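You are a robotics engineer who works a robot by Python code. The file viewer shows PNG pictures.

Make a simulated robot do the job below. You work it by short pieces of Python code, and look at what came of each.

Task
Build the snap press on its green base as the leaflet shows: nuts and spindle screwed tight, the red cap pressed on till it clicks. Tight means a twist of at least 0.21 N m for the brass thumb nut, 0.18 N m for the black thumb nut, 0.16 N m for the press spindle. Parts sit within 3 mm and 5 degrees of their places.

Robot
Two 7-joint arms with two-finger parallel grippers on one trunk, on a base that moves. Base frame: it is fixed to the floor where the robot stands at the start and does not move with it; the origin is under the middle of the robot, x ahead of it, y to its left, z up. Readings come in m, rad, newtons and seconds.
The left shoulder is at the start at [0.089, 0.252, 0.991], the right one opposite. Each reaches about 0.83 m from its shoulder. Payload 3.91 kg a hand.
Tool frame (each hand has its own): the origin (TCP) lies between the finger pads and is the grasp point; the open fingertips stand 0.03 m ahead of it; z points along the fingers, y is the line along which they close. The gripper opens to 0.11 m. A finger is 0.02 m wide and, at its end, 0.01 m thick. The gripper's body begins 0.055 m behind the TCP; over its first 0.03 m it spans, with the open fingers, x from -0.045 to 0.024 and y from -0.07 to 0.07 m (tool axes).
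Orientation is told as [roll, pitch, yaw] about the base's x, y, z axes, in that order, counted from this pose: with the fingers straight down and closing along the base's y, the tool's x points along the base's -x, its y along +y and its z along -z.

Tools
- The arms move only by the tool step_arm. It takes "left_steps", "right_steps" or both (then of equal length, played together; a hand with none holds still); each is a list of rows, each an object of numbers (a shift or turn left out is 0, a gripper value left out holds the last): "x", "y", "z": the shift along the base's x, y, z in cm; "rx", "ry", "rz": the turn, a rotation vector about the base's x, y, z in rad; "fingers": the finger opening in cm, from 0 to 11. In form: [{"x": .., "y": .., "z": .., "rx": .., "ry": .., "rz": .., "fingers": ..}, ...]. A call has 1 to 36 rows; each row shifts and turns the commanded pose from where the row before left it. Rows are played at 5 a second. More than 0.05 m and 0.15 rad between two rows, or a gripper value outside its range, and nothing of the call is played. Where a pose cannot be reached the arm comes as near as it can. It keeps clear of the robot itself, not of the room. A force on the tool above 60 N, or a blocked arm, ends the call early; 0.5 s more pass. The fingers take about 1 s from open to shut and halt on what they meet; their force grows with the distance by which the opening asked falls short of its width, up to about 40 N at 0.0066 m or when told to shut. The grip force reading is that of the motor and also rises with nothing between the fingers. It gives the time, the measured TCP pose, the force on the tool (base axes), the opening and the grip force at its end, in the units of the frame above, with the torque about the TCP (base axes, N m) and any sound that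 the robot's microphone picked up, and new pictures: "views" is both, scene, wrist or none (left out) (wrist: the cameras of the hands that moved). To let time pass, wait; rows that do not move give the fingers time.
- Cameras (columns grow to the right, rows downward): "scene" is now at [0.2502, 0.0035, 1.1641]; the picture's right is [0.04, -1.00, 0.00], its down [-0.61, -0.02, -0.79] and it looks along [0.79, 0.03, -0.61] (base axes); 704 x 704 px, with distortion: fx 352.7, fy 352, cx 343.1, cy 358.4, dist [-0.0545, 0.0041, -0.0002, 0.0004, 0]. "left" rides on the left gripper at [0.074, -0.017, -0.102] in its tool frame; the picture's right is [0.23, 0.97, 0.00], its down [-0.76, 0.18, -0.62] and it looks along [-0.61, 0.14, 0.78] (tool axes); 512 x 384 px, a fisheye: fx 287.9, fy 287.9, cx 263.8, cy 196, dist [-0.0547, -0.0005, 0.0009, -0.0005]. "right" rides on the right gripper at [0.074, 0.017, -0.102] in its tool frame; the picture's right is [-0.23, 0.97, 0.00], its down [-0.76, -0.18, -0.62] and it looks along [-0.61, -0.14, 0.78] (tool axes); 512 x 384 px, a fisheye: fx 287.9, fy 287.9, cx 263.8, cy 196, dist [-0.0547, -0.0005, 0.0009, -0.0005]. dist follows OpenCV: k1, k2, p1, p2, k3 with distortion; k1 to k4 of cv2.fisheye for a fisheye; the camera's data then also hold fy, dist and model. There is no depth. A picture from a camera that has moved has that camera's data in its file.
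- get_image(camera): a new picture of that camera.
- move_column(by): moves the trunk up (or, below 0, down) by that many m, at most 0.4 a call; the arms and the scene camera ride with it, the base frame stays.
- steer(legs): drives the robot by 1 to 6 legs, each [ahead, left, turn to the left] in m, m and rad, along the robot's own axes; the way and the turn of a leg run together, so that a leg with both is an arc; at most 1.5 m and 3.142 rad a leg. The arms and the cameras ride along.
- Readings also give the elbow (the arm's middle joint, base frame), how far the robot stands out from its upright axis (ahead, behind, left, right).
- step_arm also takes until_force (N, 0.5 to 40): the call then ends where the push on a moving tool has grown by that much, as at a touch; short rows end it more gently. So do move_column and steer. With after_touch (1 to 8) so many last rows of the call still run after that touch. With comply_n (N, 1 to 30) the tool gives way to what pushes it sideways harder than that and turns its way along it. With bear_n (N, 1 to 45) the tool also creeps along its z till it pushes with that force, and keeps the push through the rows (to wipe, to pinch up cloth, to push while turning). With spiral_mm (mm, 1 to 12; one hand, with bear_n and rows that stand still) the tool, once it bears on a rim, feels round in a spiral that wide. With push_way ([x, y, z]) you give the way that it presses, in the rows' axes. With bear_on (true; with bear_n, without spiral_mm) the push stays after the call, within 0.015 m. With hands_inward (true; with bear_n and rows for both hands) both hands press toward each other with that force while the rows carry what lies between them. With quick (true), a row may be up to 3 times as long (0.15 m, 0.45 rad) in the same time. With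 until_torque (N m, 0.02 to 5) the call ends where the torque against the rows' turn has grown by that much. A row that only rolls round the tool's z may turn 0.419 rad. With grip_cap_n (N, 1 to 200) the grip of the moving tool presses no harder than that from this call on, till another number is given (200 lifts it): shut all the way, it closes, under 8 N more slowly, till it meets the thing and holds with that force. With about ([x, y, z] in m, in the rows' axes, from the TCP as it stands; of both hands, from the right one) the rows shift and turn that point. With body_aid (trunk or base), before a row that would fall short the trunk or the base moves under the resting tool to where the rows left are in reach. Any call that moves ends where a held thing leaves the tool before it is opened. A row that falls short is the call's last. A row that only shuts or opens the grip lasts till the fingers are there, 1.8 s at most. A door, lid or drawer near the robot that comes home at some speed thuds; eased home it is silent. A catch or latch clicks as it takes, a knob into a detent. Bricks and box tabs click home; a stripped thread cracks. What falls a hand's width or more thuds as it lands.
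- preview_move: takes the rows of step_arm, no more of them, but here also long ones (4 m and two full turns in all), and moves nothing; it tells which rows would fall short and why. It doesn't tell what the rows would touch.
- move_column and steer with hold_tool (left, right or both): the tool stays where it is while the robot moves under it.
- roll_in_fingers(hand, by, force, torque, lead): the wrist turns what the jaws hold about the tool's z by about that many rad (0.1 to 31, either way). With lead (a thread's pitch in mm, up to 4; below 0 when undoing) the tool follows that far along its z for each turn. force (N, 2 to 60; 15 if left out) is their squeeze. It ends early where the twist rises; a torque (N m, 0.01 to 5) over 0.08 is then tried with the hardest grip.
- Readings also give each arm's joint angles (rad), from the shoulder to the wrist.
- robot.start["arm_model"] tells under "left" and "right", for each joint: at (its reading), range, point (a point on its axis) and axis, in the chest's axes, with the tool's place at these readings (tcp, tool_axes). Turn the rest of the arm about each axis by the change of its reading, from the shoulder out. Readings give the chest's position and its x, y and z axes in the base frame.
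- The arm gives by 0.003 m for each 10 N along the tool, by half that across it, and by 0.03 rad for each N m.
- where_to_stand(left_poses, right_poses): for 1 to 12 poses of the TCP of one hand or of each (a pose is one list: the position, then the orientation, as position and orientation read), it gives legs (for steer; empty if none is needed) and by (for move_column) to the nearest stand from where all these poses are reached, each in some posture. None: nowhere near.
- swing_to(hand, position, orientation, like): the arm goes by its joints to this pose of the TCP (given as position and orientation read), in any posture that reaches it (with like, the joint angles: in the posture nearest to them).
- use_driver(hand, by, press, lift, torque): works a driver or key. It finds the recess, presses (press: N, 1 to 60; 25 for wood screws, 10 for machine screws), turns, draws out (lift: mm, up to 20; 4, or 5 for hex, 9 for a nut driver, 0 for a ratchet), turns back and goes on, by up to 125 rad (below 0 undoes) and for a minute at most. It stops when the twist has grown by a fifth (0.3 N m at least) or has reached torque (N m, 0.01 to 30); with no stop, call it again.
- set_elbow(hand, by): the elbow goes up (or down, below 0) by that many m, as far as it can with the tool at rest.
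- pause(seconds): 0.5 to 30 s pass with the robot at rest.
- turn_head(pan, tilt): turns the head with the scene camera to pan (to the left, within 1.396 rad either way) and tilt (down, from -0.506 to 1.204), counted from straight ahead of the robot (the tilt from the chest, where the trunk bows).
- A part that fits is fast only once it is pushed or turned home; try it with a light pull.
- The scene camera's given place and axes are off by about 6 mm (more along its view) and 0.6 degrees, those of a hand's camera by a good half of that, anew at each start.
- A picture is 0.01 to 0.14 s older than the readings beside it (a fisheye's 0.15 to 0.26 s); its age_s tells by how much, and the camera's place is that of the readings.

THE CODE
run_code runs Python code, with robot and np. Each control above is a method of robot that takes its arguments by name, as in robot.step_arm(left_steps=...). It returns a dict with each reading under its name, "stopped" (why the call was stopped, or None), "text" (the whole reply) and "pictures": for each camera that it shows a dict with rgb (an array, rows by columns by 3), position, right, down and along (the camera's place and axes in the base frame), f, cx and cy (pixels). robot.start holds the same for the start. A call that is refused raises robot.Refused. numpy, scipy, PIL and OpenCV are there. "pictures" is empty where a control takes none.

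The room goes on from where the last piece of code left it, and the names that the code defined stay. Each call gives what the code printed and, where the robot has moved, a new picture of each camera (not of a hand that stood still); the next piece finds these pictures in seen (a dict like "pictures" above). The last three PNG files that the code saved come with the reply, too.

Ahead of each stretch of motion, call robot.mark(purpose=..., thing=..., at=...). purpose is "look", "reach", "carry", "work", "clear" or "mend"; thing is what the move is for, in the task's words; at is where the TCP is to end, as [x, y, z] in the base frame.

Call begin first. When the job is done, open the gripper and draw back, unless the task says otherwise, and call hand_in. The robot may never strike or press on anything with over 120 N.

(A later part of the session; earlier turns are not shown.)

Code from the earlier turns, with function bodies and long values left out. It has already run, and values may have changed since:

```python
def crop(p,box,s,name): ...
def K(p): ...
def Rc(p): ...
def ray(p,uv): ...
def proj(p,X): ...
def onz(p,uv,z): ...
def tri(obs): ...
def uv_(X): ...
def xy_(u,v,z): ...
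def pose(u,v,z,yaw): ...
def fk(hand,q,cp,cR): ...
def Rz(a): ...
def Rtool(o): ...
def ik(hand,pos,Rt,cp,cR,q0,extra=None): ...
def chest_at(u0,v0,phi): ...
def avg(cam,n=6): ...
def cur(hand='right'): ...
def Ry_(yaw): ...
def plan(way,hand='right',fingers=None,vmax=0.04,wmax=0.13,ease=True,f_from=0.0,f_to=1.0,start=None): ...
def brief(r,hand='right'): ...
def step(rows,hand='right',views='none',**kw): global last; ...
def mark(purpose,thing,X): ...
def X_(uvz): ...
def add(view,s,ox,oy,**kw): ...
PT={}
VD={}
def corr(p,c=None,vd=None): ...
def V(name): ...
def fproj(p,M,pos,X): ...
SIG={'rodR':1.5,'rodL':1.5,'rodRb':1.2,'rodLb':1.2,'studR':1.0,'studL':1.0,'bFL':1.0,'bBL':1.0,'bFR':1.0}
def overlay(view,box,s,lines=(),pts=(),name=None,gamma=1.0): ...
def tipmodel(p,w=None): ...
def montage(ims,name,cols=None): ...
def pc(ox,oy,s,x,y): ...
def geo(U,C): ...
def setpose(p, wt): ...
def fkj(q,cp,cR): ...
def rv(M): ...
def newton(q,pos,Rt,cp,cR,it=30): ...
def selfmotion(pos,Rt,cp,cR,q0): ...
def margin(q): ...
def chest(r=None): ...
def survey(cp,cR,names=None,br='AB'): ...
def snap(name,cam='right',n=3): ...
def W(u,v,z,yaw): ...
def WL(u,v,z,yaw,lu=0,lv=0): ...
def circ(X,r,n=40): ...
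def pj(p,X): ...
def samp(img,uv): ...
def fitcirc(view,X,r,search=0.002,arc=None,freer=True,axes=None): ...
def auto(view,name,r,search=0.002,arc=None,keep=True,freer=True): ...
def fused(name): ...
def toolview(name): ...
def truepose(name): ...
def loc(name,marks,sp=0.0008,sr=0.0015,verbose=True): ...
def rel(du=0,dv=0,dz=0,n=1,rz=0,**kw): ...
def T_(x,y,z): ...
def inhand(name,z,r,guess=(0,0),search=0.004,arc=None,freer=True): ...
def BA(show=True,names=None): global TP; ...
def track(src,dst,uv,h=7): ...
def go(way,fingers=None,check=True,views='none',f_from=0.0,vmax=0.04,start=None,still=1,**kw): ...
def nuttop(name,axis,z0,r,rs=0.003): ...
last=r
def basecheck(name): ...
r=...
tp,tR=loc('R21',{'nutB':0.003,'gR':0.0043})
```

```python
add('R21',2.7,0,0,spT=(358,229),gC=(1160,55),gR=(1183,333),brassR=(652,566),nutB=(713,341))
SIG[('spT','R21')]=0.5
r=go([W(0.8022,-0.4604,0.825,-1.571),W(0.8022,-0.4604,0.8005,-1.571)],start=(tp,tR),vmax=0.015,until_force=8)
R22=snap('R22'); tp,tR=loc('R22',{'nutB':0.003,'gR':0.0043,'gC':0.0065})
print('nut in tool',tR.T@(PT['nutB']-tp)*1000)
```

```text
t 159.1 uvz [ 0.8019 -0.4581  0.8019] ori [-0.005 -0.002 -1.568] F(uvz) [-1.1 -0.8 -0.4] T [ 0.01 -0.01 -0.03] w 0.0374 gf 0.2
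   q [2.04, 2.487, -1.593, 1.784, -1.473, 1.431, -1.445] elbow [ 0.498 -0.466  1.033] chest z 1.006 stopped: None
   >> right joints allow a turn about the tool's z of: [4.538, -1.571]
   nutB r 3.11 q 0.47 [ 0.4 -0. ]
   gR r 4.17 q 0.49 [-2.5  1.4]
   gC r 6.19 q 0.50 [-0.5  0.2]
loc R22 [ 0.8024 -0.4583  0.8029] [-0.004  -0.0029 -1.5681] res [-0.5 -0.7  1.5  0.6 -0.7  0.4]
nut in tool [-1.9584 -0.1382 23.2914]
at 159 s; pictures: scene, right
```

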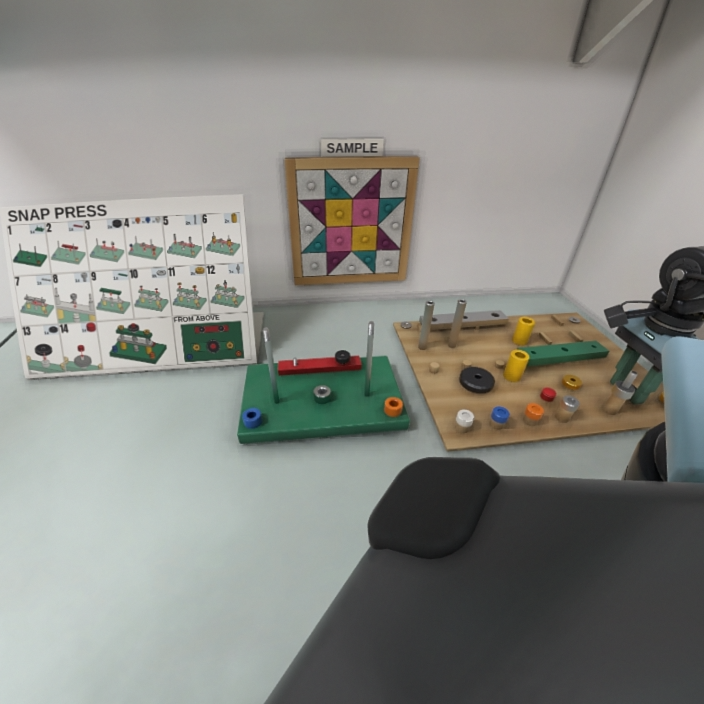

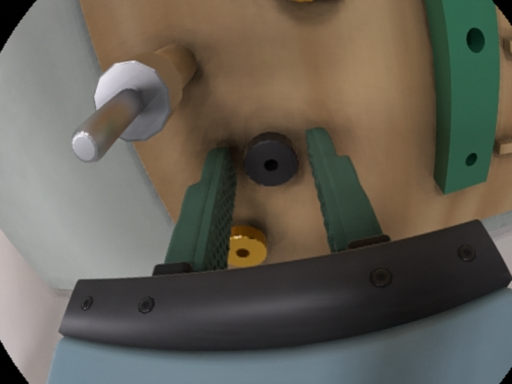

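```python
add('R22',1,0,0,spT=(85.5,146.5),brassR=(242.5,253.5));auto('R22','nutB',.003);auto('R22','gR',.0043);auto('R22','gC',.0062)
r=step(rel(0,-0.0018,-0.0012)+[dict(),dict(fingers=0.0)])
R23=snap('R23'); tp,tR=loc('R23',{'gR':0.0043,'gC':0.0062,'spT':0.0032}); zt=tp[2]-PT['nutB'][2]; C=inhand('R23',zt,0.003)
if 0.022<r['right_width']<0.029:
    mark('carry','black thumb nut',xy_(0.9074,0.0946,0.835))
    r=go([W(0.805,-0.46,0.84,-1.571),W(0.835,-0.41,0.885,-1.571),W(0.885,-0.2,0.90,-1.571),W(0.9074,-0.02,0.895,-1.571),W(0.9074,0.085,0.878,-1.571),W(0.9074,0.0946,0.858,-1.571)],still=2)
    R24=snap('R24')
    tp,tR=loc('R24',{'sC':0.013,'sB':0.013}); C=inhand('R24',zt,0.003)
    overlay('R24',(100,60,400,280),4.3,lines=[circ(tp+tR@C,.003),circ(tp+tR@C,.0128)],pts=[PT['studL'],PT['studR'],PT['sC']],name='a.png',gamma=0.7)
```

```text
R22 nutB [ 0.8024 -0.4608  0.7796] r 3.15 mm q 0.47 shift [ 0.2 -0.4]
R22 gR [ 0.913  -0.4724  0.7874] r 4.24 mm q 0.49 shift [-1.4  0.6]
R22 gC [ 0.9095 -0.4056  0.7874] r 6.27 mm q 0.50 shift [0.5 0.3]
t 160.1 uvz [ 0.8024 -0.4598  0.7988] ori [-0.005 -0.002 -1.568] F(uvz) [-0.1 -0.2  0.4] T [-0.   -0.02 -0.02] w 0.0245 gf 40.1
   q [2.042, 2.487, -1.6, 1.778, -1.475, 1.428, -1.452] elbow [ 0.498 -0.466  1.033] chest z 1.006 stopped: None
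   >> right joints allow a turn about the tool's z of: [4.538, -1.571]
   gR r 4.19 q 0.49 [-1.3  1.2]
   gC r 6.27 q 0.50 [0.6 0.6]
   spT r 3.56 q 0.30 [-1.3  0.3]
loc R23 [ 0.8033 -0.4608  0.7978] [-0.0039 -0.0041 -1.5666] res [ 1.1  1.1 -1.1 -0.2  0.1 -0.2]
in hand [-0.05 -0.35 18.27] r 3.16 q 0.44
t 164.5 uvz [0.9068 0.0931 0.858 ] ori [ 0.001 -0.005 -1.569] F(uvz) [0.  0.1 0.2] T [ 0.    0.   -0.02] w 0.0245 gf 39.7
   q [1.977, 1.084, -1.11, 1.648, -1.656, 1.843, -0.204] elbow [ 0.822 -0.189  0.969] chest z 1.0064 stopped: None
   >> right joints allow a turn about the tool's z of: [3.142, -2.793]
   sC r 13.15 q 0.46 [-1.4 -0.8]
   sB r 12.96 q 0.41 [-1.3  0.2]
loc R24 [0.908  0.0932 0.8565] [ 0.0008 -0.0041 -1.5677] res [ 0.1 -0.3  0.1  0.2]
in hand [-0.07 -0.39 18.27] r 3.18 q 0.42
at 164 s; pictures: scene, right, a.png
```

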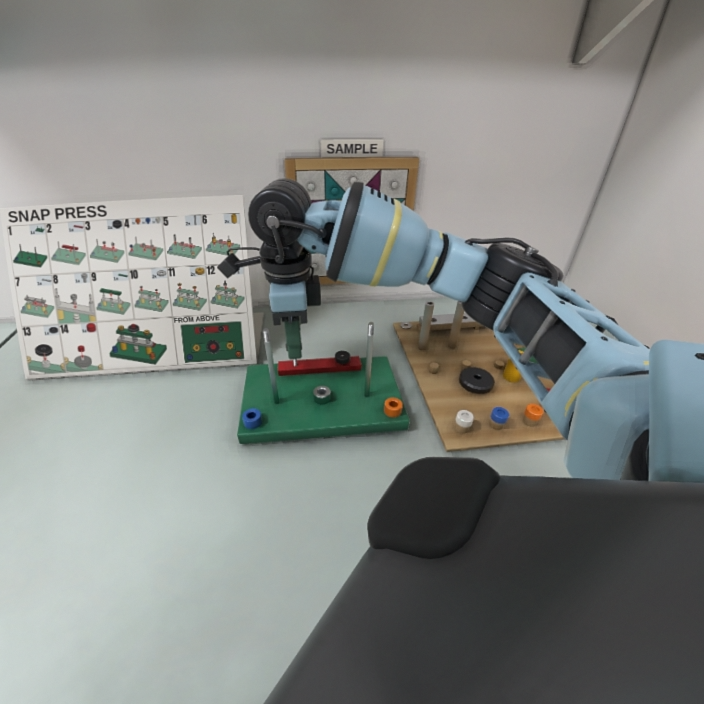

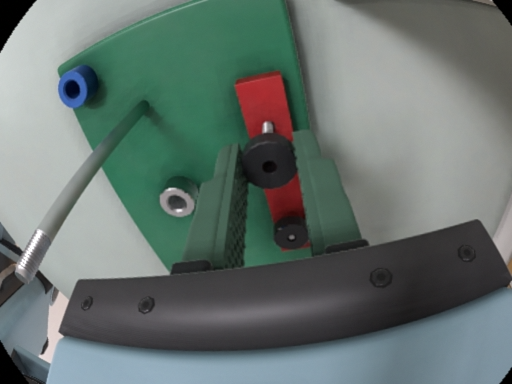

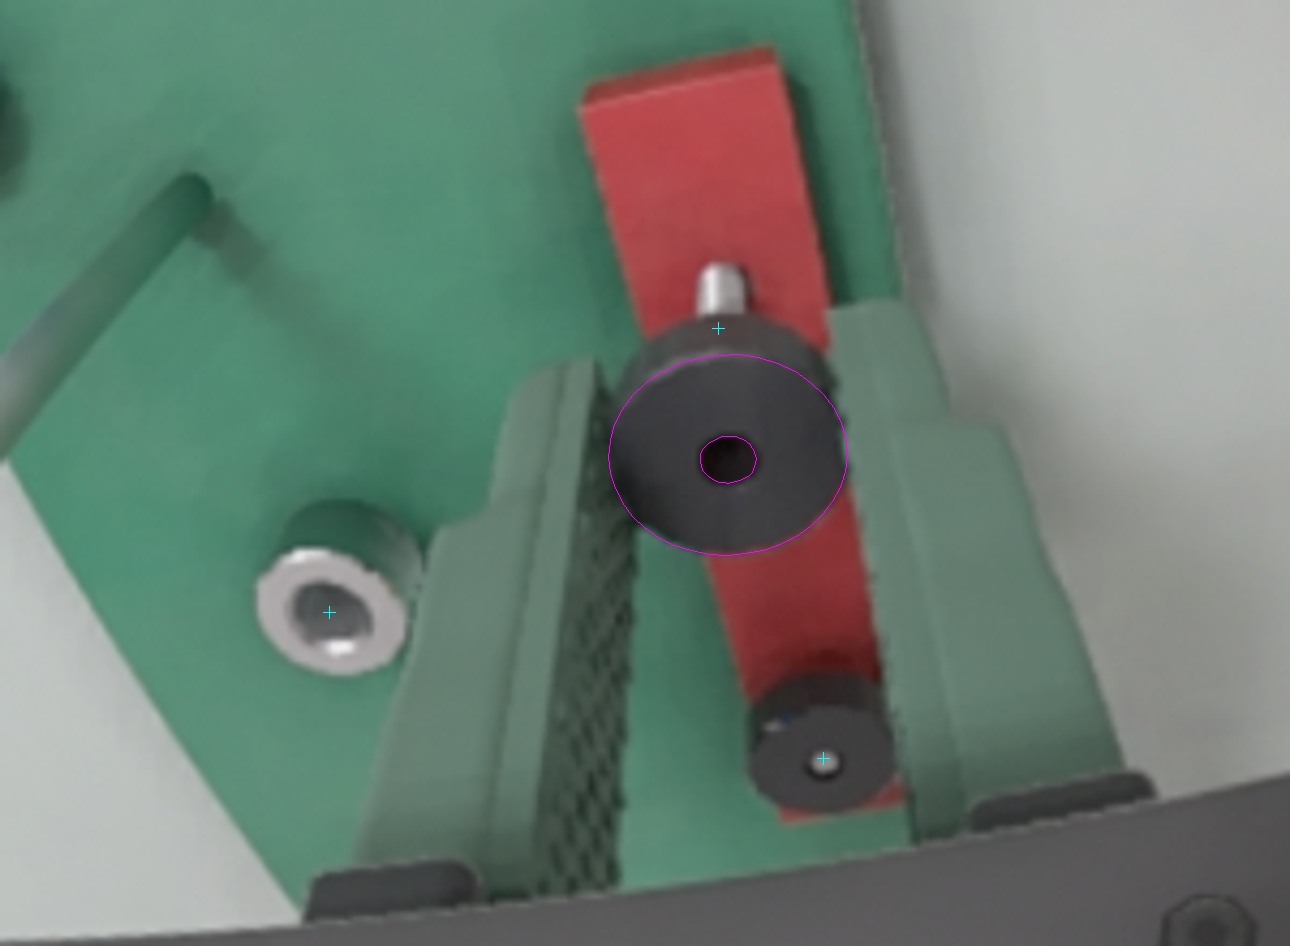

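```python
def armclear(q,obst=None):
    cp,cR=chest(); p_,T_,pts,J=fkj(np.array(q,float),cp,cR); Wc=pts[5]; ax=(pts[4]-Wc); ax/=np.linalg.norm(ax)
    sph=[(Wc+ax*s,r_) for s,r_ in((0,.05),(.06,.05),(.08,.058),(.10,.058),(.12,.055),(.14,.047),(.17,.037),(.21,.04))]+[(pts[3],.065)]+[(pts[3]+(pts[1]-pts[3])*s,.06) for s in(.25,.5,.75)]
    obst=obst or {'rodR':(PT['rodR'],.004),'rodL':(PT['rodL'],.004),'tube1':(PT['tube1'],.008),'yel1':(PT['yel1'],.013),'spT':(PT['spT'],.004)}
    return {k:round(min(np.linalg.norm(c-X)-r_-ro for c,r_ in sph),3) for k,(X,ro) in obst.items()},round(min(uv_(c)[1]-r_ for c,r_ in sph)+0.585,3)
cp,cR=chest()
for q,e in selfmotion(xy_(0.9074,0.0946,0.829),Ry_(-1.571),cp,cR,np.array(last['right_joint angles']))[::3]:
    if margin(q)>0: print(q.round(2),uv_(e).round(3),armclear(q))
```

```text
[ 1.69  1.01 -0.78  1.66 -1.82  1.93 -0.24] [ 0.811 -0.181  0.918] ({'rodR': np.float64(0.016), 'rodL': np.float64(0.074), 'tube1': np.float64(0.096), 'yel1': np.float64(0.077), 'spT': np.float64(0.17)}, np.float64(0.339))
[ 1.8   1.06 -0.95  1.66 -1.75  1.85 -0.22] [ 0.814 -0.189  0.939] ({'rodR': np.float64(0.024), 'rodL': np.float64(0.074), 'tube1': np.float64(0.102), 'yel1': np.float64(0.086), 'spT': np.float64(0.17)}, np.float64(0.331))
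[ 1.97  1.1  -1.19  1.66 -1.66  1.75 -0.21] [ 0.817 -0.195  0.965] ({'rodR': np.float64(0.034), 'rodL': np.float64(0.074), 'tube1': np.float64(0.113), 'yel1': np.float64(0.103), 'spT': np.float64(0.176)}, np.float64(0.325))
[ 2.1   1.12 -1.37  1.66 -1.6   1.69 -0.2 ] [ 0.817 -0.198  0.984] ({'rodR': np.float64(0.041), 'rodL': np.float64(0.074), 'tube1': np.float64(0.122), 'yel1': np.float64(0.117), 'spT': np.float64(0.184)}, np.float64(0.322))
[ 2.24  1.13 -1.55  1.66 -1.55  1.63 -0.2 ] [ 0.817 -0.2    1.002] ({'rodR': np.float64(0.048), 'rodL': np.float64(0.074), 'tube1': np.float64(0.132), 'yel1': np.float64(0.132), 'spT': np.float64(0.193)}, np.float64(0.32))
[ 2.37  1.12 -1.73  1.66 -1.5   1.56 -0.2 ] [ 0.816 -0.2    1.019] ({'rodR': np.float64(0.053), 'rodL': np.float64(0.074), 'tube1': np.float64(0.143), 'yel1': np.float64(0.148), 'spT': np.float64(0.203)}, np.float64(0.32))
[ 2.5   1.11 -1.91  1.66 -1.44  1.5  -0.21] [ 0.814 -0.199  1.037] ({'rodR': np.float64(0.059), 'rodL': np.float64(0.074), 'tube1': np.float64(0.155), 'yel1': np.float64(0.165), 'spT': np.float64(0.216)}, np.float64(0.321))
[ 2.63  1.08 -2.09  1.66 -1.38  1.43 -0.22] [ 0.812 -0.196  1.057] ({'rodR': np.float64(0.065), 'rodL': np.float64(0.074), 'tube1': np.float64(0.167), 'yel1': np.float64(0.184), 'spT': np.float64(0.231)}, np.float64(0.324))
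[ 2.75  1.04 -2.26  1.66 -1.31  1.35 -0.24] [ 0.808 -0.192  1.077] ({'rodR': np.float64(0.071), 'rodL': np.float64(0.074), 'tube1': np.float64(0.176), 'yel1': np.float64(0.205), 'spT': np.float64(0.248)}, np.float64(0.328))
[ 2.86  0.98 -2.43  1.66 -1.23  1.27 -0.26] [ 0.803 -0.184  1.1  ] ({'rodR': np.float64(0.078), 'rodL': np.float64(0.074), 'tube1': np.float64(0.185), 'yel1': np.float64(0.23), 'spT': np.float64(0.265)}, np.float64(0.336))
at 164 s; pictures: none, as the robot has not moved
```

```python
r=step(rel(0,0.0013,-0.006)+rel(dz=-0.006,n=2)+rel(dz=-0.015,n=10),until_force=4)
R25=snap('R25'); tp,tR=loc('R25',{'sC':0.013,'sB':0.013})
print('nut bottom',uv_(tp+tR@np.array([0,-.0003,.0303])),'stud',uv_(PT['studL']))
```

```text
t 166.7 uvz [0.9065 0.0954 0.8396] ori [ 0.    -0.004 -1.57 ] F(uvz) [ 1.6 -2.8 -1. ] T [-0.04 -0.09  0.  ] w 0.0245 gf 39.6
   q [1.944, 1.084, -1.119, 1.658, -1.674, 1.81, -0.199] elbow [ 0.817 -0.193  0.96 ] chest z 1.0063 stopped: stopped in row 9 (right hand): the force on the tool changed by as much as was asked; the commanded pose now lies on the row's line, as far along as the tool got
   >> right joints allow a turn about the tool's z of: [3.142, -2.793]
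   >> stopped in row 9 (right hand): the force on the tool changed by as much as was asked; the commanded pose now lies on the row's line, as far along as the tool got
   sC r 12.99 q 0.42 [-1.  -0.1]
   sB r 12.92 q 0.40 [-1.1  0.6]
loc R25 [0.9074 0.0945 0.8393] [ 0.0006 -0.005  -1.5687] res [ 0.1 -0.1  0.1  0.1]
nut bottom [0.9072 0.0943 0.809 ] stud [0.9074 0.0945 0.8097]
at 167 s; pictures: scene, right
```

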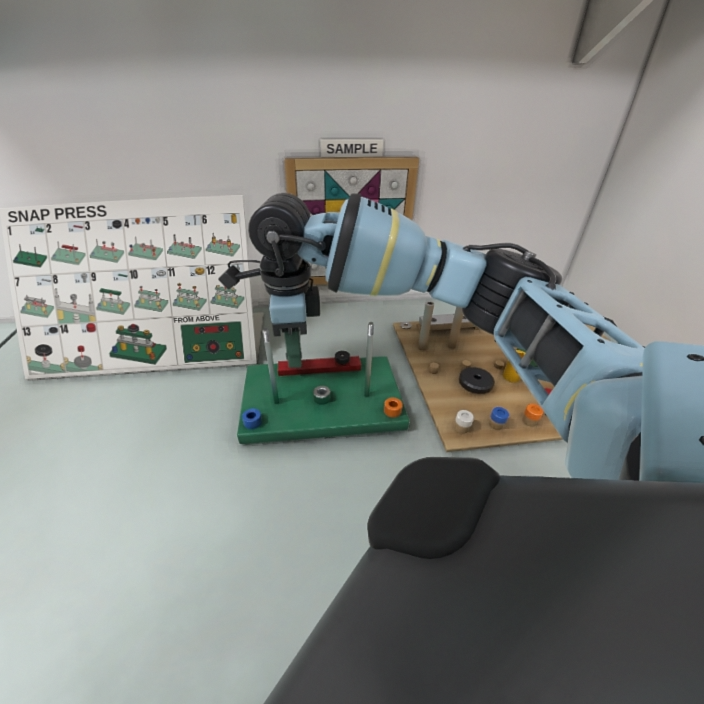

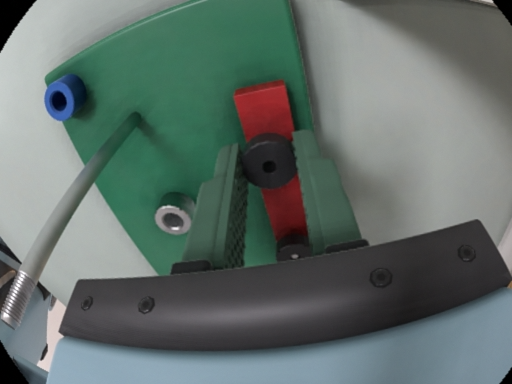

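```python
r=step(rel(0.0003,-0.0007,0)+rel(dz=-0.009,n=7),until_force=6)
```

```text
t 169.2 uvz [0.9075 0.0946 0.8326] ori [ 0.003 -0.005 -1.573] F(uvz) [ 3.9 -0.1  0.1] T [-0.   -0.02  0.01] w 0.0244 gf 40.1
   q [1.929, 1.089, -1.121, 1.662, -1.684, 1.792, -0.197] elbow [ 0.819 -0.191  0.963] chest z 1.0063 stopped: stopped in row 8 (right hand): the force on the tool changed by as much as was asked; the commanded pose now lies on the row's line, as far along as the tool got
   >> right joints allow a turn about the tool's z of: [3.142, -2.793]
   >> stopped in row 8 (right hand): the force on the tool changed by as much as was asked; the commanded pose now lies on the row's line, as far along as the tool got
at 169 s; pictures: scene, right
```

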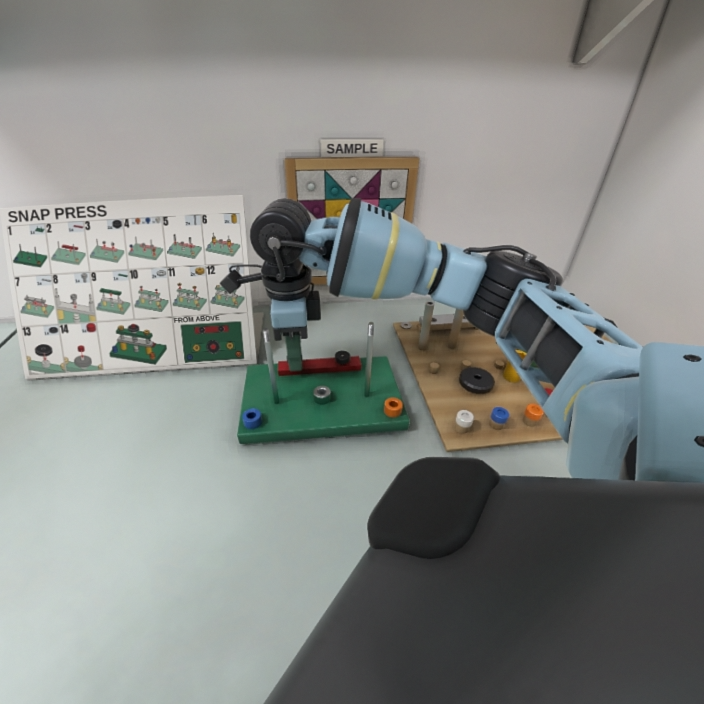

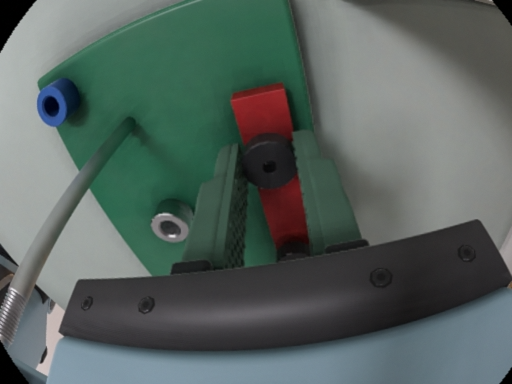

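```python
mark('work','black thumb nut',xy_(0.9074,0.0945,0.831))
r=step([dict(fingers=3.3),dict()]+rel(0.0008,0,0.0025)+[dict()])
r=robot.roll_in_fingers(hand='right',by=31,force=15,torque=0.27,lead=1.0); last=r; brief(r); print(armclear(r['right_joint angles']))
R26=snap('R26'); VD['R26']=np.zeros(6); basecheck('P26')
overlay('R26',(200,90,340,220),8,name='a.png',gamma=0.6)
```

```text
t 170.3 uvz [0.9066 0.0947 0.8352] ori [ 0.003 -0.005 -1.573] F(uvz) [-0.6 -0.4  0.2] T [-0.   -0.02  0.02] w 0.0336 gf 0.0
   q [1.932, 1.089, -1.119, 1.665, -1.681, 1.798, -0.194] elbow [ 0.819 -0.191  0.963] chest z 1.0063 stopped: None
   >> right joints allow a turn about the tool's z of: [3.142, -2.793]
t 231.6 uvz [0.9069 0.0959 0.8321] ori [0.009 0.001 1.913] F(uvz) [0.4 0.2 0. ] T [0.   0.02 0.  ] w 0.0389 gf 0.2
   q [1.614, 0.949, -0.648, 1.649, -1.888, 2.009, 2.545] elbow [ 0.808 -0.172  0.896] chest z 1.0082 stopped: None
   >> fingers rolled: 18.5
   >> strokes: 7
({'rodR': np.float64(0.012), 'rodL': np.float64(0.071), 'tube1': np.float64(0.093), 'yel1': np.float64(0.075), 'spT': np.float64(0.175)}, np.float64(0.35))
base (was [0.1,1.1],[0.1,-0.3]) [[-0.2, 1.2], [0.3, -0.4]]
at 232 s; pictures: scene, right, a.png
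```

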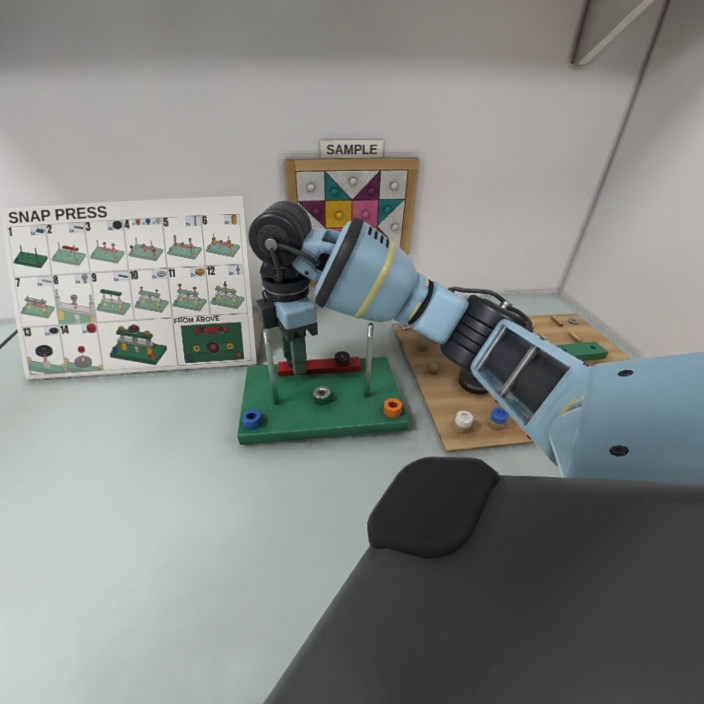

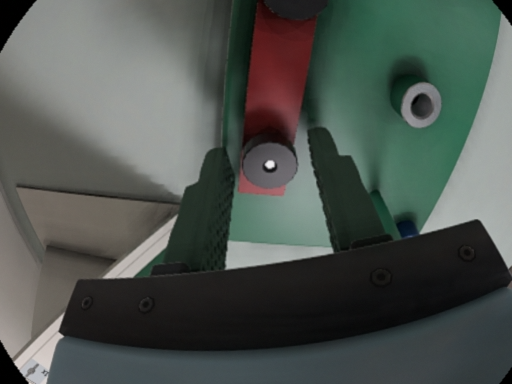

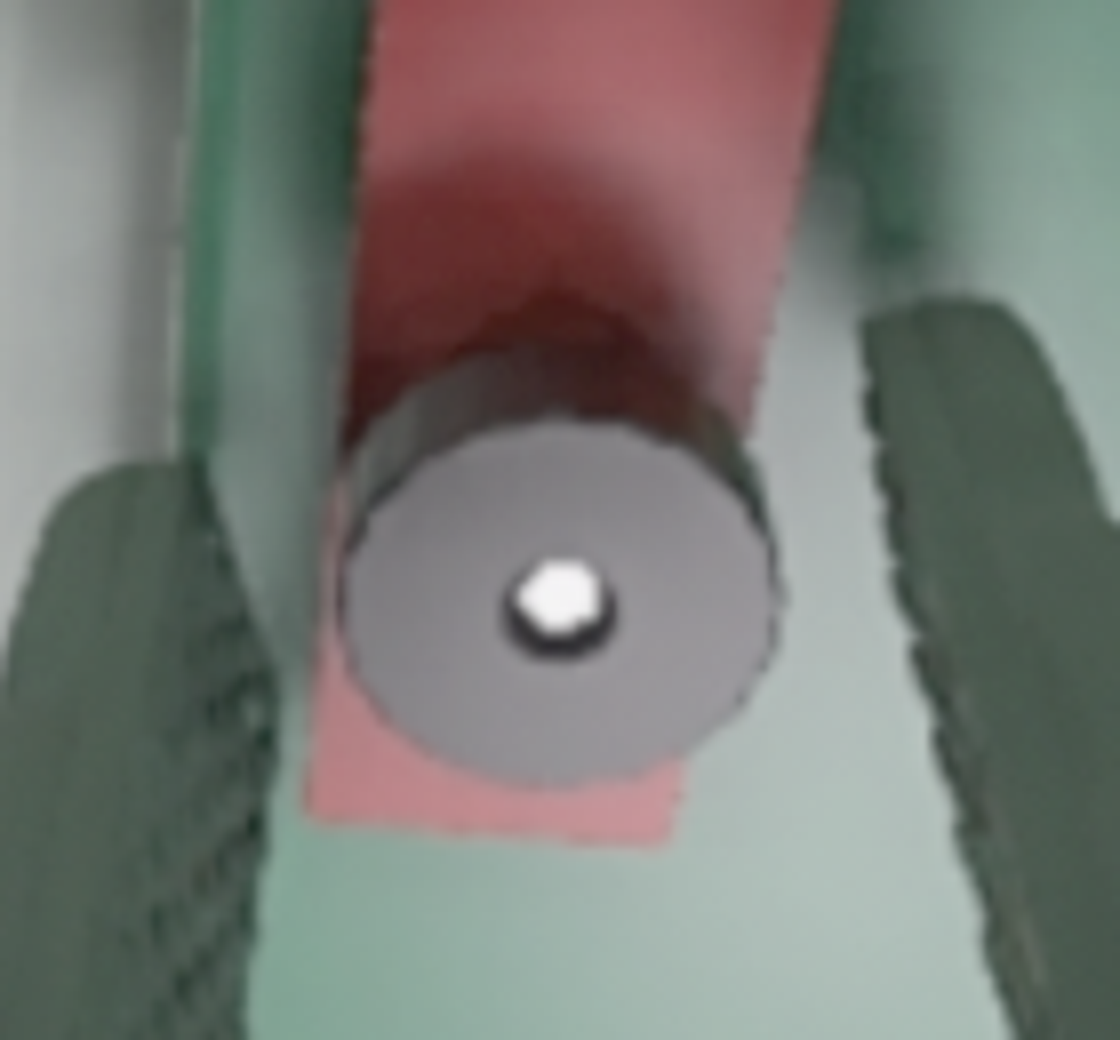

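```python
r=robot.set_elbow(hand='right',by=0.15); last=r; brief(r)
r=step([dict(rz=0.35) for i in range(7)])
r=robot.roll_in_fingers(hand='right',by=15,force=15,torque=0.27,lead=1.0); last=r; brief(r); print(armclear(r['right_joint angles']))
R27=snap('R27'); VD['R27']=np.zeros(6); basecheck('P27')
overlay('R27',(200,90,340,220),8,name='a.png',gamma=0.6)
```

```text
t 234.2 uvz [0.907  0.0959 0.8319] ori [0.009 0.001 1.913] F(uvz) [ 0.3  1.  -0.1] T [0. 0. 0.] w 0.0389 gf 0.0
   q [2.522, 1.094, -1.936, 1.648, -1.424, 1.491, 2.588] elbow [ 0.815 -0.196  1.043] chest z 1.0089 stopped: None
t 236.0 uvz [0.9069 0.0958 0.8317] ori [ 0.006  0.002 -1.914] F(uvz) [-0.1  0.6  0.5] T [-0.04 -0.01 -0.02] w 0.0389 gf 0.0
   q [2.482, 1.107, -1.88, 1.662, -1.456, 1.504, 0.145] elbow [ 0.815 -0.199  1.037] chest z 1.0094 stopped: None
   >> right joints allow a turn about the tool's z of: [2.793, -3.142]
t 284.0 uvz [0.9084 0.0946 0.8323] ori [0.002 0.004 2.591] F(uvz) [-0.2 -1.1  0.5] T [0.   0.01 0.02] w 0.04 gf 0.2
   q [1.822, 1.059, -0.984, 1.653, -1.737, 1.838, 1.908] elbow [ 0.816 -0.189  0.944] chest z 1.0094 stopped: the twist at the wrist rose to the torque asked for
   >> fingers rolled: 11.17
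   >> strokes: 6
   >> stopped: the twist at the wrist rose to the torque asked for
({'rodR': np.float64(0.028), 'rodL': np.float64(0.076), 'tube1': np.float64(0.105), 'yel1': np.float64(0.09), 'spT': np.float64(0.173)}, np.float64(0.331))
base (was [0.1,1.1],[0.1,-0.3]) [[-0.1, 1.2], [0.4, -0.4]]
at 284 s; pictures: scene, right, a.png
```

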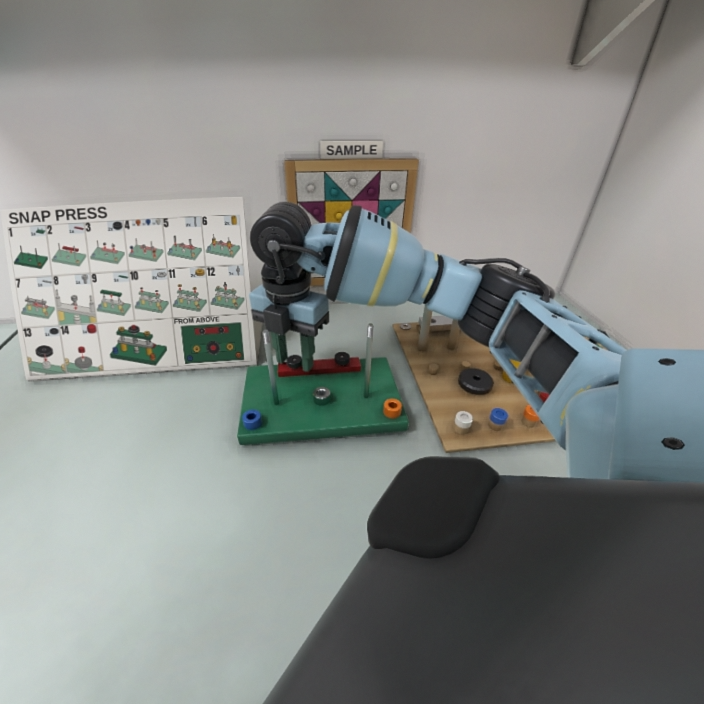

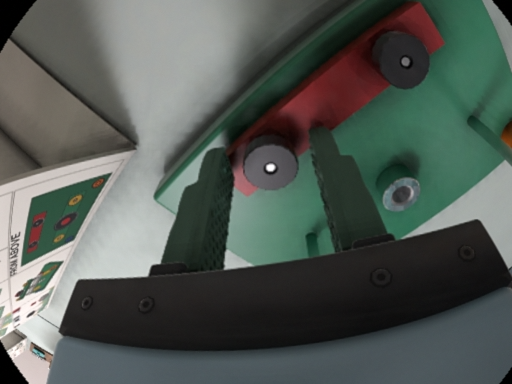

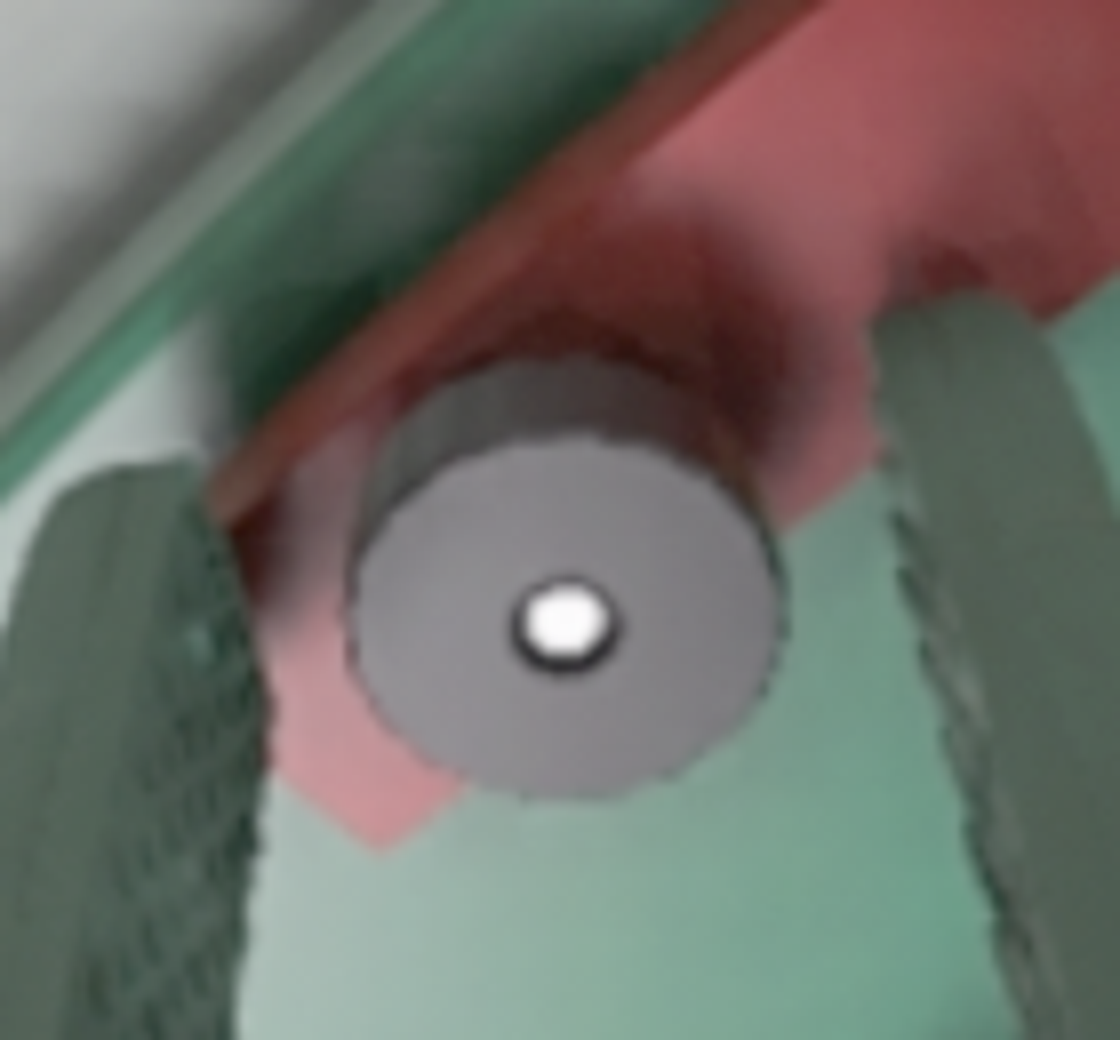

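```python
mark('reach','orange die',xy_(0.765,-0.258,0.813))
r=go([W(0.9084,0.0946,0.868,-3.65),W(0.90,-0.03,0.895,-3.3),W(0.87,-0.13,0.895,-3.05),W(0.79,-0.235,0.88,-2.9),W(0.765,-0.258,0.85,-2.9)],fingers=3.6,f_from=0.3,still=2)
print(armclear(r['right_joint angles']))
R28=snap('R28'); VD['R28']=np.zeros(6)
overlay('R28',(0,0,512,280),2.7,pts=[PT[k] for k in('dO','dB','dW','dS','cap','wheel')],name='a.png')
```

```text
t 287.3 uvz [ 0.7634 -0.2582  0.8492] ori [-0.002  0.002 -2.894] F(uvz) [-0.8  0.6  0.3] T [-0.02 -0.01 -0.02] w 0.036 gf 0.0
   q [2.072, 2.374, -1.354, 2.354, -1.414, 1.592, 0.583] elbow [ 0.535 -0.463  1.027] chest z 1.0036 stopped: None
   >> right joints allow a turn about the tool's z of: [2.443, -3.491]
({'rodR': np.float64(0.225), 'rodL': np.float64(0.353), 'tube1': np.float64(0.232), 'yel1': np.float64(0.184), 'spT': np.float64(0.155)}, np.float64(0.056))
at 287 s; pictures: scene, right, a.png
```

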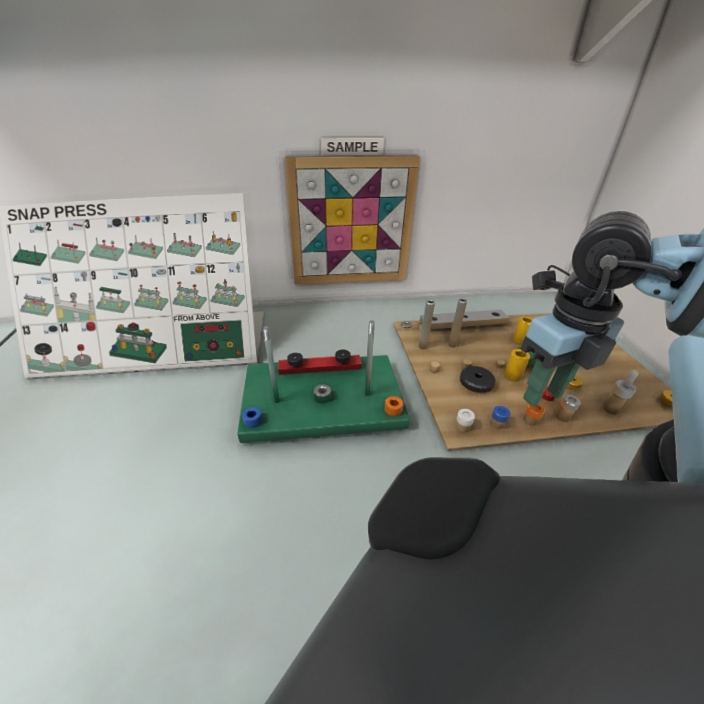

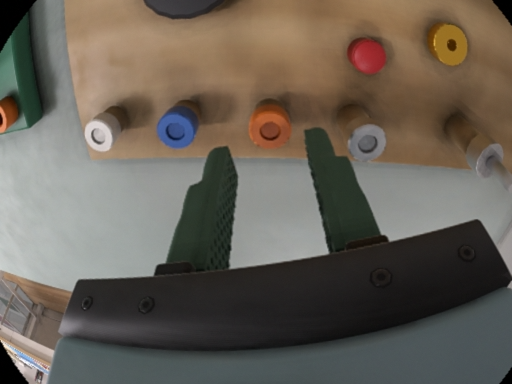

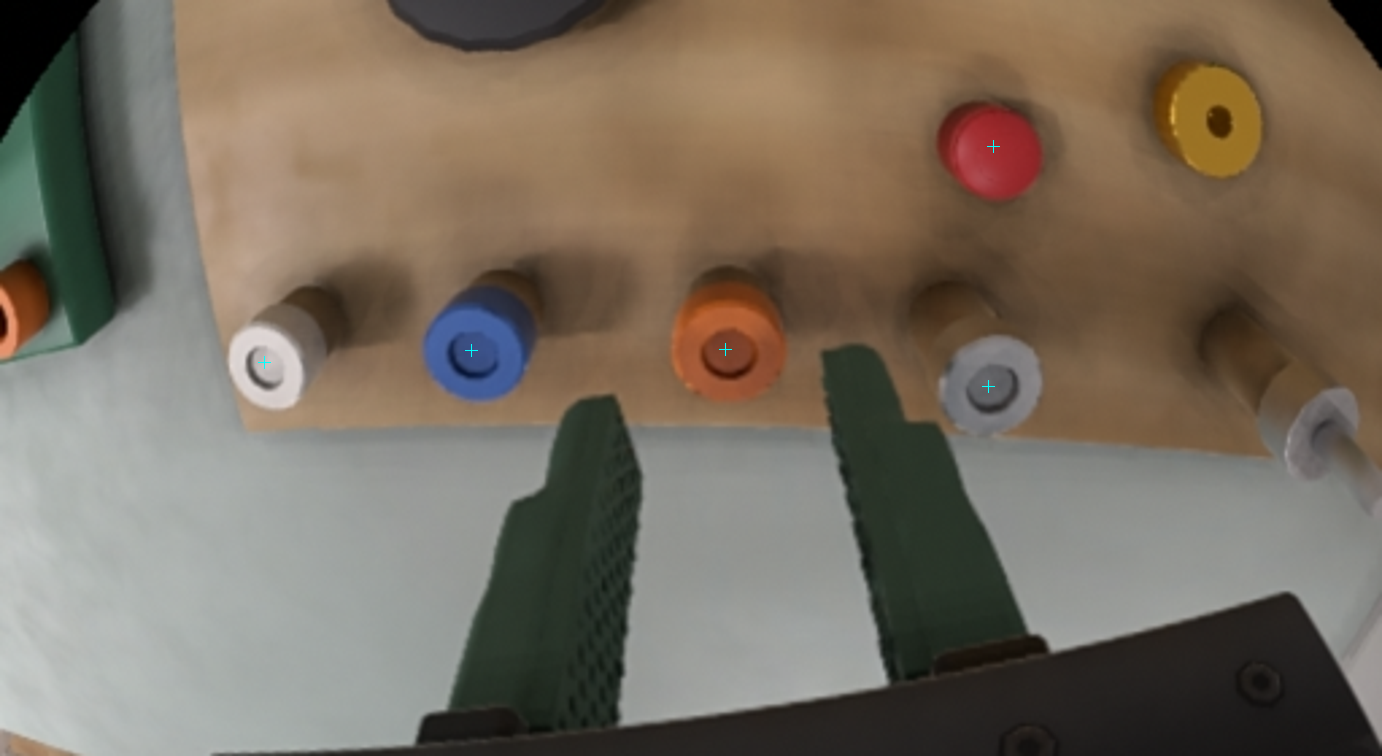

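```python
add('R28',2.7,0,0,dW=(266,367),dB=(473,354),dO=(728,354),dS=(992,388),cap=(996,154),brassL=(1219,121),bFL=(246,432))
SIG[('cap','R28')]=0.8
d=BA(show=['dW','dB','dO','dS','cap','brassL','spT','gL','gC','gR','brassR','sO','sB','sC'])
tp,tR=truepose('R28'); print(uv_(tp))
L=[]
for k in('dW','dB','dO','dS'): L+=[circ(PT[k],.005),circ(PT[k]-[0,0,.001],.012),circ(PT[k]-[0,0,.012],.012)]
overlay('R28',(70,30,400,180),4.2,lines=L+[circ(PT['cap']-[0,0,.001],.011),circ(PT['cap']-[0,0,.012],.011)],name='a.png')
```

```text
scene [ 3.4 -1.5 -2.9 -1.6  9.2  0.9] +- [0.7 0.8 0.9 1.3 1.2 1.1]
right [-3.2 -1.6  9.5  1.8  6.8 -1.8] +- [0.2 0.5 0.8 1.3 1.1 1. ]
rms {'P1': 0.3, 'P3': 0.5, 'P4': 0.41, 'P6': 0.47, 'R10': 0.18, 'R11': 0.16, 'R12': 0.38, 'R15': 0.26, 'R2': 0.45, 'R21': 0.2, 'R22': 0.52, 'R28': 0.42, 'R3': 0.6, 'R5': 0.48, 'R6': 0.36, 'R7': 0.3, 'R8': 0.26, 'R9': 0.47, 'S0s': 0.32}
TP [  9.5102  29.5093   0.6992  23.0852  25.1499  45.9209 -64.1428]
sO      [ 0.7946 -0.0467  0.8   ] sd [0.4 0.4 1. ] maxres 0.7 P4
sB      [0.7957 0.1578 0.7999] sd [0.5 0.4 0.9] maxres 1.2 R12
sC      [0.8336 0.0548 0.7996] sd [0.4 0.4 0.9] maxres 0.6 P3
dW      [ 0.7653 -0.1481  0.7937] sd [0.4 0.4 0.9] maxres 0.7 R3
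dB      [ 0.7652 -0.203   0.7936] sd [0.4 0.4 0.9] maxres 1.0 R3
dO      [ 0.7649 -0.2581  0.7937] sd [0.4 0.4 0.9] maxres 0.7 R3
dS      [ 0.7645 -0.3135  0.8032] sd [0.4 0.5 1. ] maxres 0.5 R6
cap     [ 0.8117 -0.3153  0.778 ] sd [0.5 0.5 1.1] maxres 1.1 R28
brassL  [ 0.8332 -0.3737  0.7801] sd [0.5 0.6 1. ] maxres 0.7 R6
gC      [ 0.9089 -0.4059  0.7871] sd [0.5 0.5 1. ] maxres 0.4 R3
gL      [ 0.902  -0.3378  0.7875] sd [0.7 0.7 1.1] maxres 1.8 R3
gR      [ 0.9139 -0.4733  0.7868] sd [0.6 0.6 1.1] maxres 1.1 R22
brassR  [ 0.7722 -0.5191  0.78  ] sd [0.5 0.7 1. ] maxres 0.7 R22
spT     [ 0.7693 -0.4039  0.8448] sd [0.6 0.5 1.2] maxres 1.8 R3
[ 0.7637 -0.2578  0.8479]
at 287 s; pictures: a.png
```

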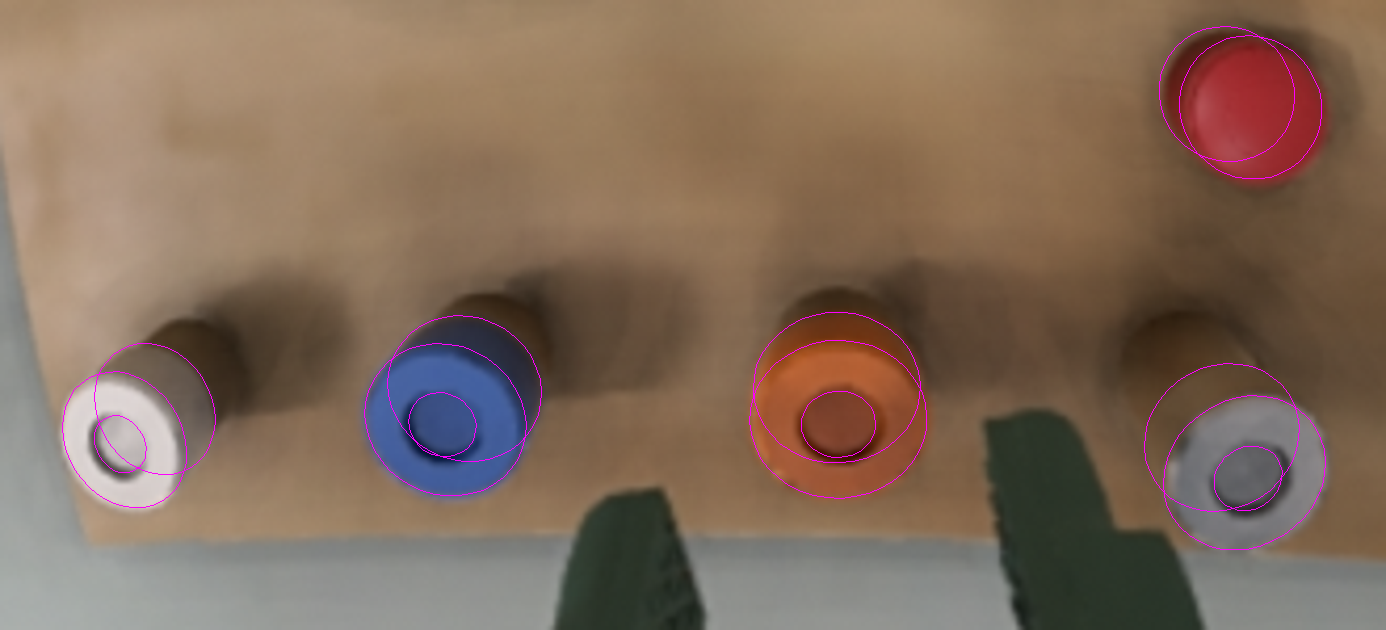

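```python
cnt=[28]
def ns(cam='right'):
    cnt[0]+=1; n=('R' if cam=='right' else 'P')+str(cnt[0]); snap(n,cam,3 if cam=='right' else 4); VD[n]=np.zeros(6); return n
def pick(key,ztop,yaw,marks,start,rin,wrange,tol=0.0007,zmid=0.02):
    """down round the part (its top ztop ahead of the TCP), trim, shut."""
    X=uv_(PT[key]); tgt=np.array([X[0],X[1],X[2]+ztop])
    go([W(tgt[0],tgt[1],tgt[2]+zmid,yaw),W(*tgt,yaw)],start=start,vmax=0.015,until_force=8)
    if last['stopped']: raise RuntimeError('touched')
    n=ns(); tp,tR=loc(n,marks); e=uv_(PT[key]-(tp+tR@[0,0,ztop])); print('trim',(e*1000).round(1))
    rows=(rel(*e)+[dict()] if np.abs(e).max()>tol else [])+[dict(fingers=0.0)]
    r=step(rows)
    if not wrange[0]<r['right_width']<wrange[1]: raise RuntimeError('odd width')
    n=ns(); m={k:v for k,v in marks.items() if k!=key}
    if m: tp,tR=loc(n,m)
    else: tp,tR=truepose(n)
    zt=tp[2]-PT[key][2]; return inhand(n,zt,rin,search=0.003)
DIE=0.0057
C=pick('dO',0.020,-2.9,{'dO':DIE,'dB':DIE,'dS':DIE,'dW':DIE},(tp,tR),DIE,(.020,.026),zmid=0.012)
mark('carry','orange die',xy_(0.7946,-0.0467,0.832))
p0=uv_(last['right_position'])
r=go([W(p0[0],p0[1],0.845,-2.9),W(0.772,-0.23,0.872,-2.9),W(0.785,-0.10,0.875,-2.9),W(0.7946,-0.0467,0.862,-2.9)],still=2,vmax=0.03)
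print(armclear(r['right_joint angles']))
n=ns(); ps=ns('scene'); C=inhand(n,C[2],DIE,C[:2],0.002)
tp,tR=truepose(n)
montage([overlay(n,(100,0,420,280),2.7,pts=[PT[k] for k in('sO','rodR','rodRb','sC','dW')],lines=[circ(tp+tR@C,DIE),circ(PT['sO'],.013)]),overlay(ps,(355,335,435,430),8,pts=[tp+tR@C,PT['sO']])],'a.png')
```

```text
t 289.1 uvz [ 0.7652 -0.258   0.8149] ori [-0.001 -0.002 -2.903] F(uvz) [ 0.4 -0.6 -1.2] T [-0.    0.05 -0.03] w 0.036 gf 0.1
   q [2.073, 2.365, -1.477, 2.356, -1.501, 1.508, 0.595] elbow [ 0.535 -0.462  1.02 ] chest z 1.0033 stopped: None
   >> right joints allow a turn about the tool's z of: [2.443, -3.491]
   dO r 5.86 q 0.39 [-0.5 -1.3]
   dB r 5.85 q 0.36 [-0.9 -1.4]
   dS r 5.93 q 0.36 [-0.5 -1.1]
   dW r 5.82 q 0.39 [-1.  -1.5]
loc R29 [ 0.7663 -0.2566  0.8151] [-0.0018 -0.0016 -2.9032] res [-0.1  0.3 -0.1 -0.3  0.   0.1 -0.2 -0.3]
trim [-1.4 -1.5 -1.3]
t 290.0 uvz [ 0.7662 -0.258   0.8135] ori [-0.002  0.001 -2.901] F(uvz) [ 0.4 -0.4  0.1] T [-0.02 -0.01  0.01] w 0.0224 gf 40.1
   q [2.073, 2.368, -1.482, 2.356, -1.504, 1.503, 0.59] elbow [ 0.538 -0.466  1.024] chest z 1.0033 stopped: None
   >> right joints allow a turn about the tool's z of: [2.443, -3.491]
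   dB r 5.93 q 0.40 [-1.1  0.9]
   dS r 6.01 q 0.38 [-0.9 -0.8]
   dW r 5.89 q 0.42 [-1.3  1.8]
loc R30 [ 0.7663 -0.2583  0.8124] [-0.0011  0.0003 -2.9016] res [ 0.2 -0.1 -0.3  0.2  0.1 -0.3]
in hand [-1.23 -0.15 18.66] r 5.96 q 0.38
t 292.7 uvz [ 0.7938 -0.0504  0.8613] ori [ 0.001 -0.002 -2.903] F(uvz) [ 0.1 -0.  -1.1] T [-0.02 -0.03  0.  ] w 0.0224 gf 40.2
   q [1.908, 1.632, -1.079, 2.292, -1.424, 1.71, 1.274] elbow [ 0.743 -0.349  1.004] chest z 1.0053 stopped: None
   >> right joints allow a turn about the tool's z of: [1.745, -4.189]
({'rodR': np.float64(0.089), 'rodL': np.float64(0.169), 'tube1': np.float64(0.185), 'yel1': np.float64(0.158), 'spT': np.float64(0.102)}, np.float64(0.169))
in hand [-1.19 -0.16 18.66] r 5.94 q 0.38
at 293 s; pictures: scene, right, a.png
```

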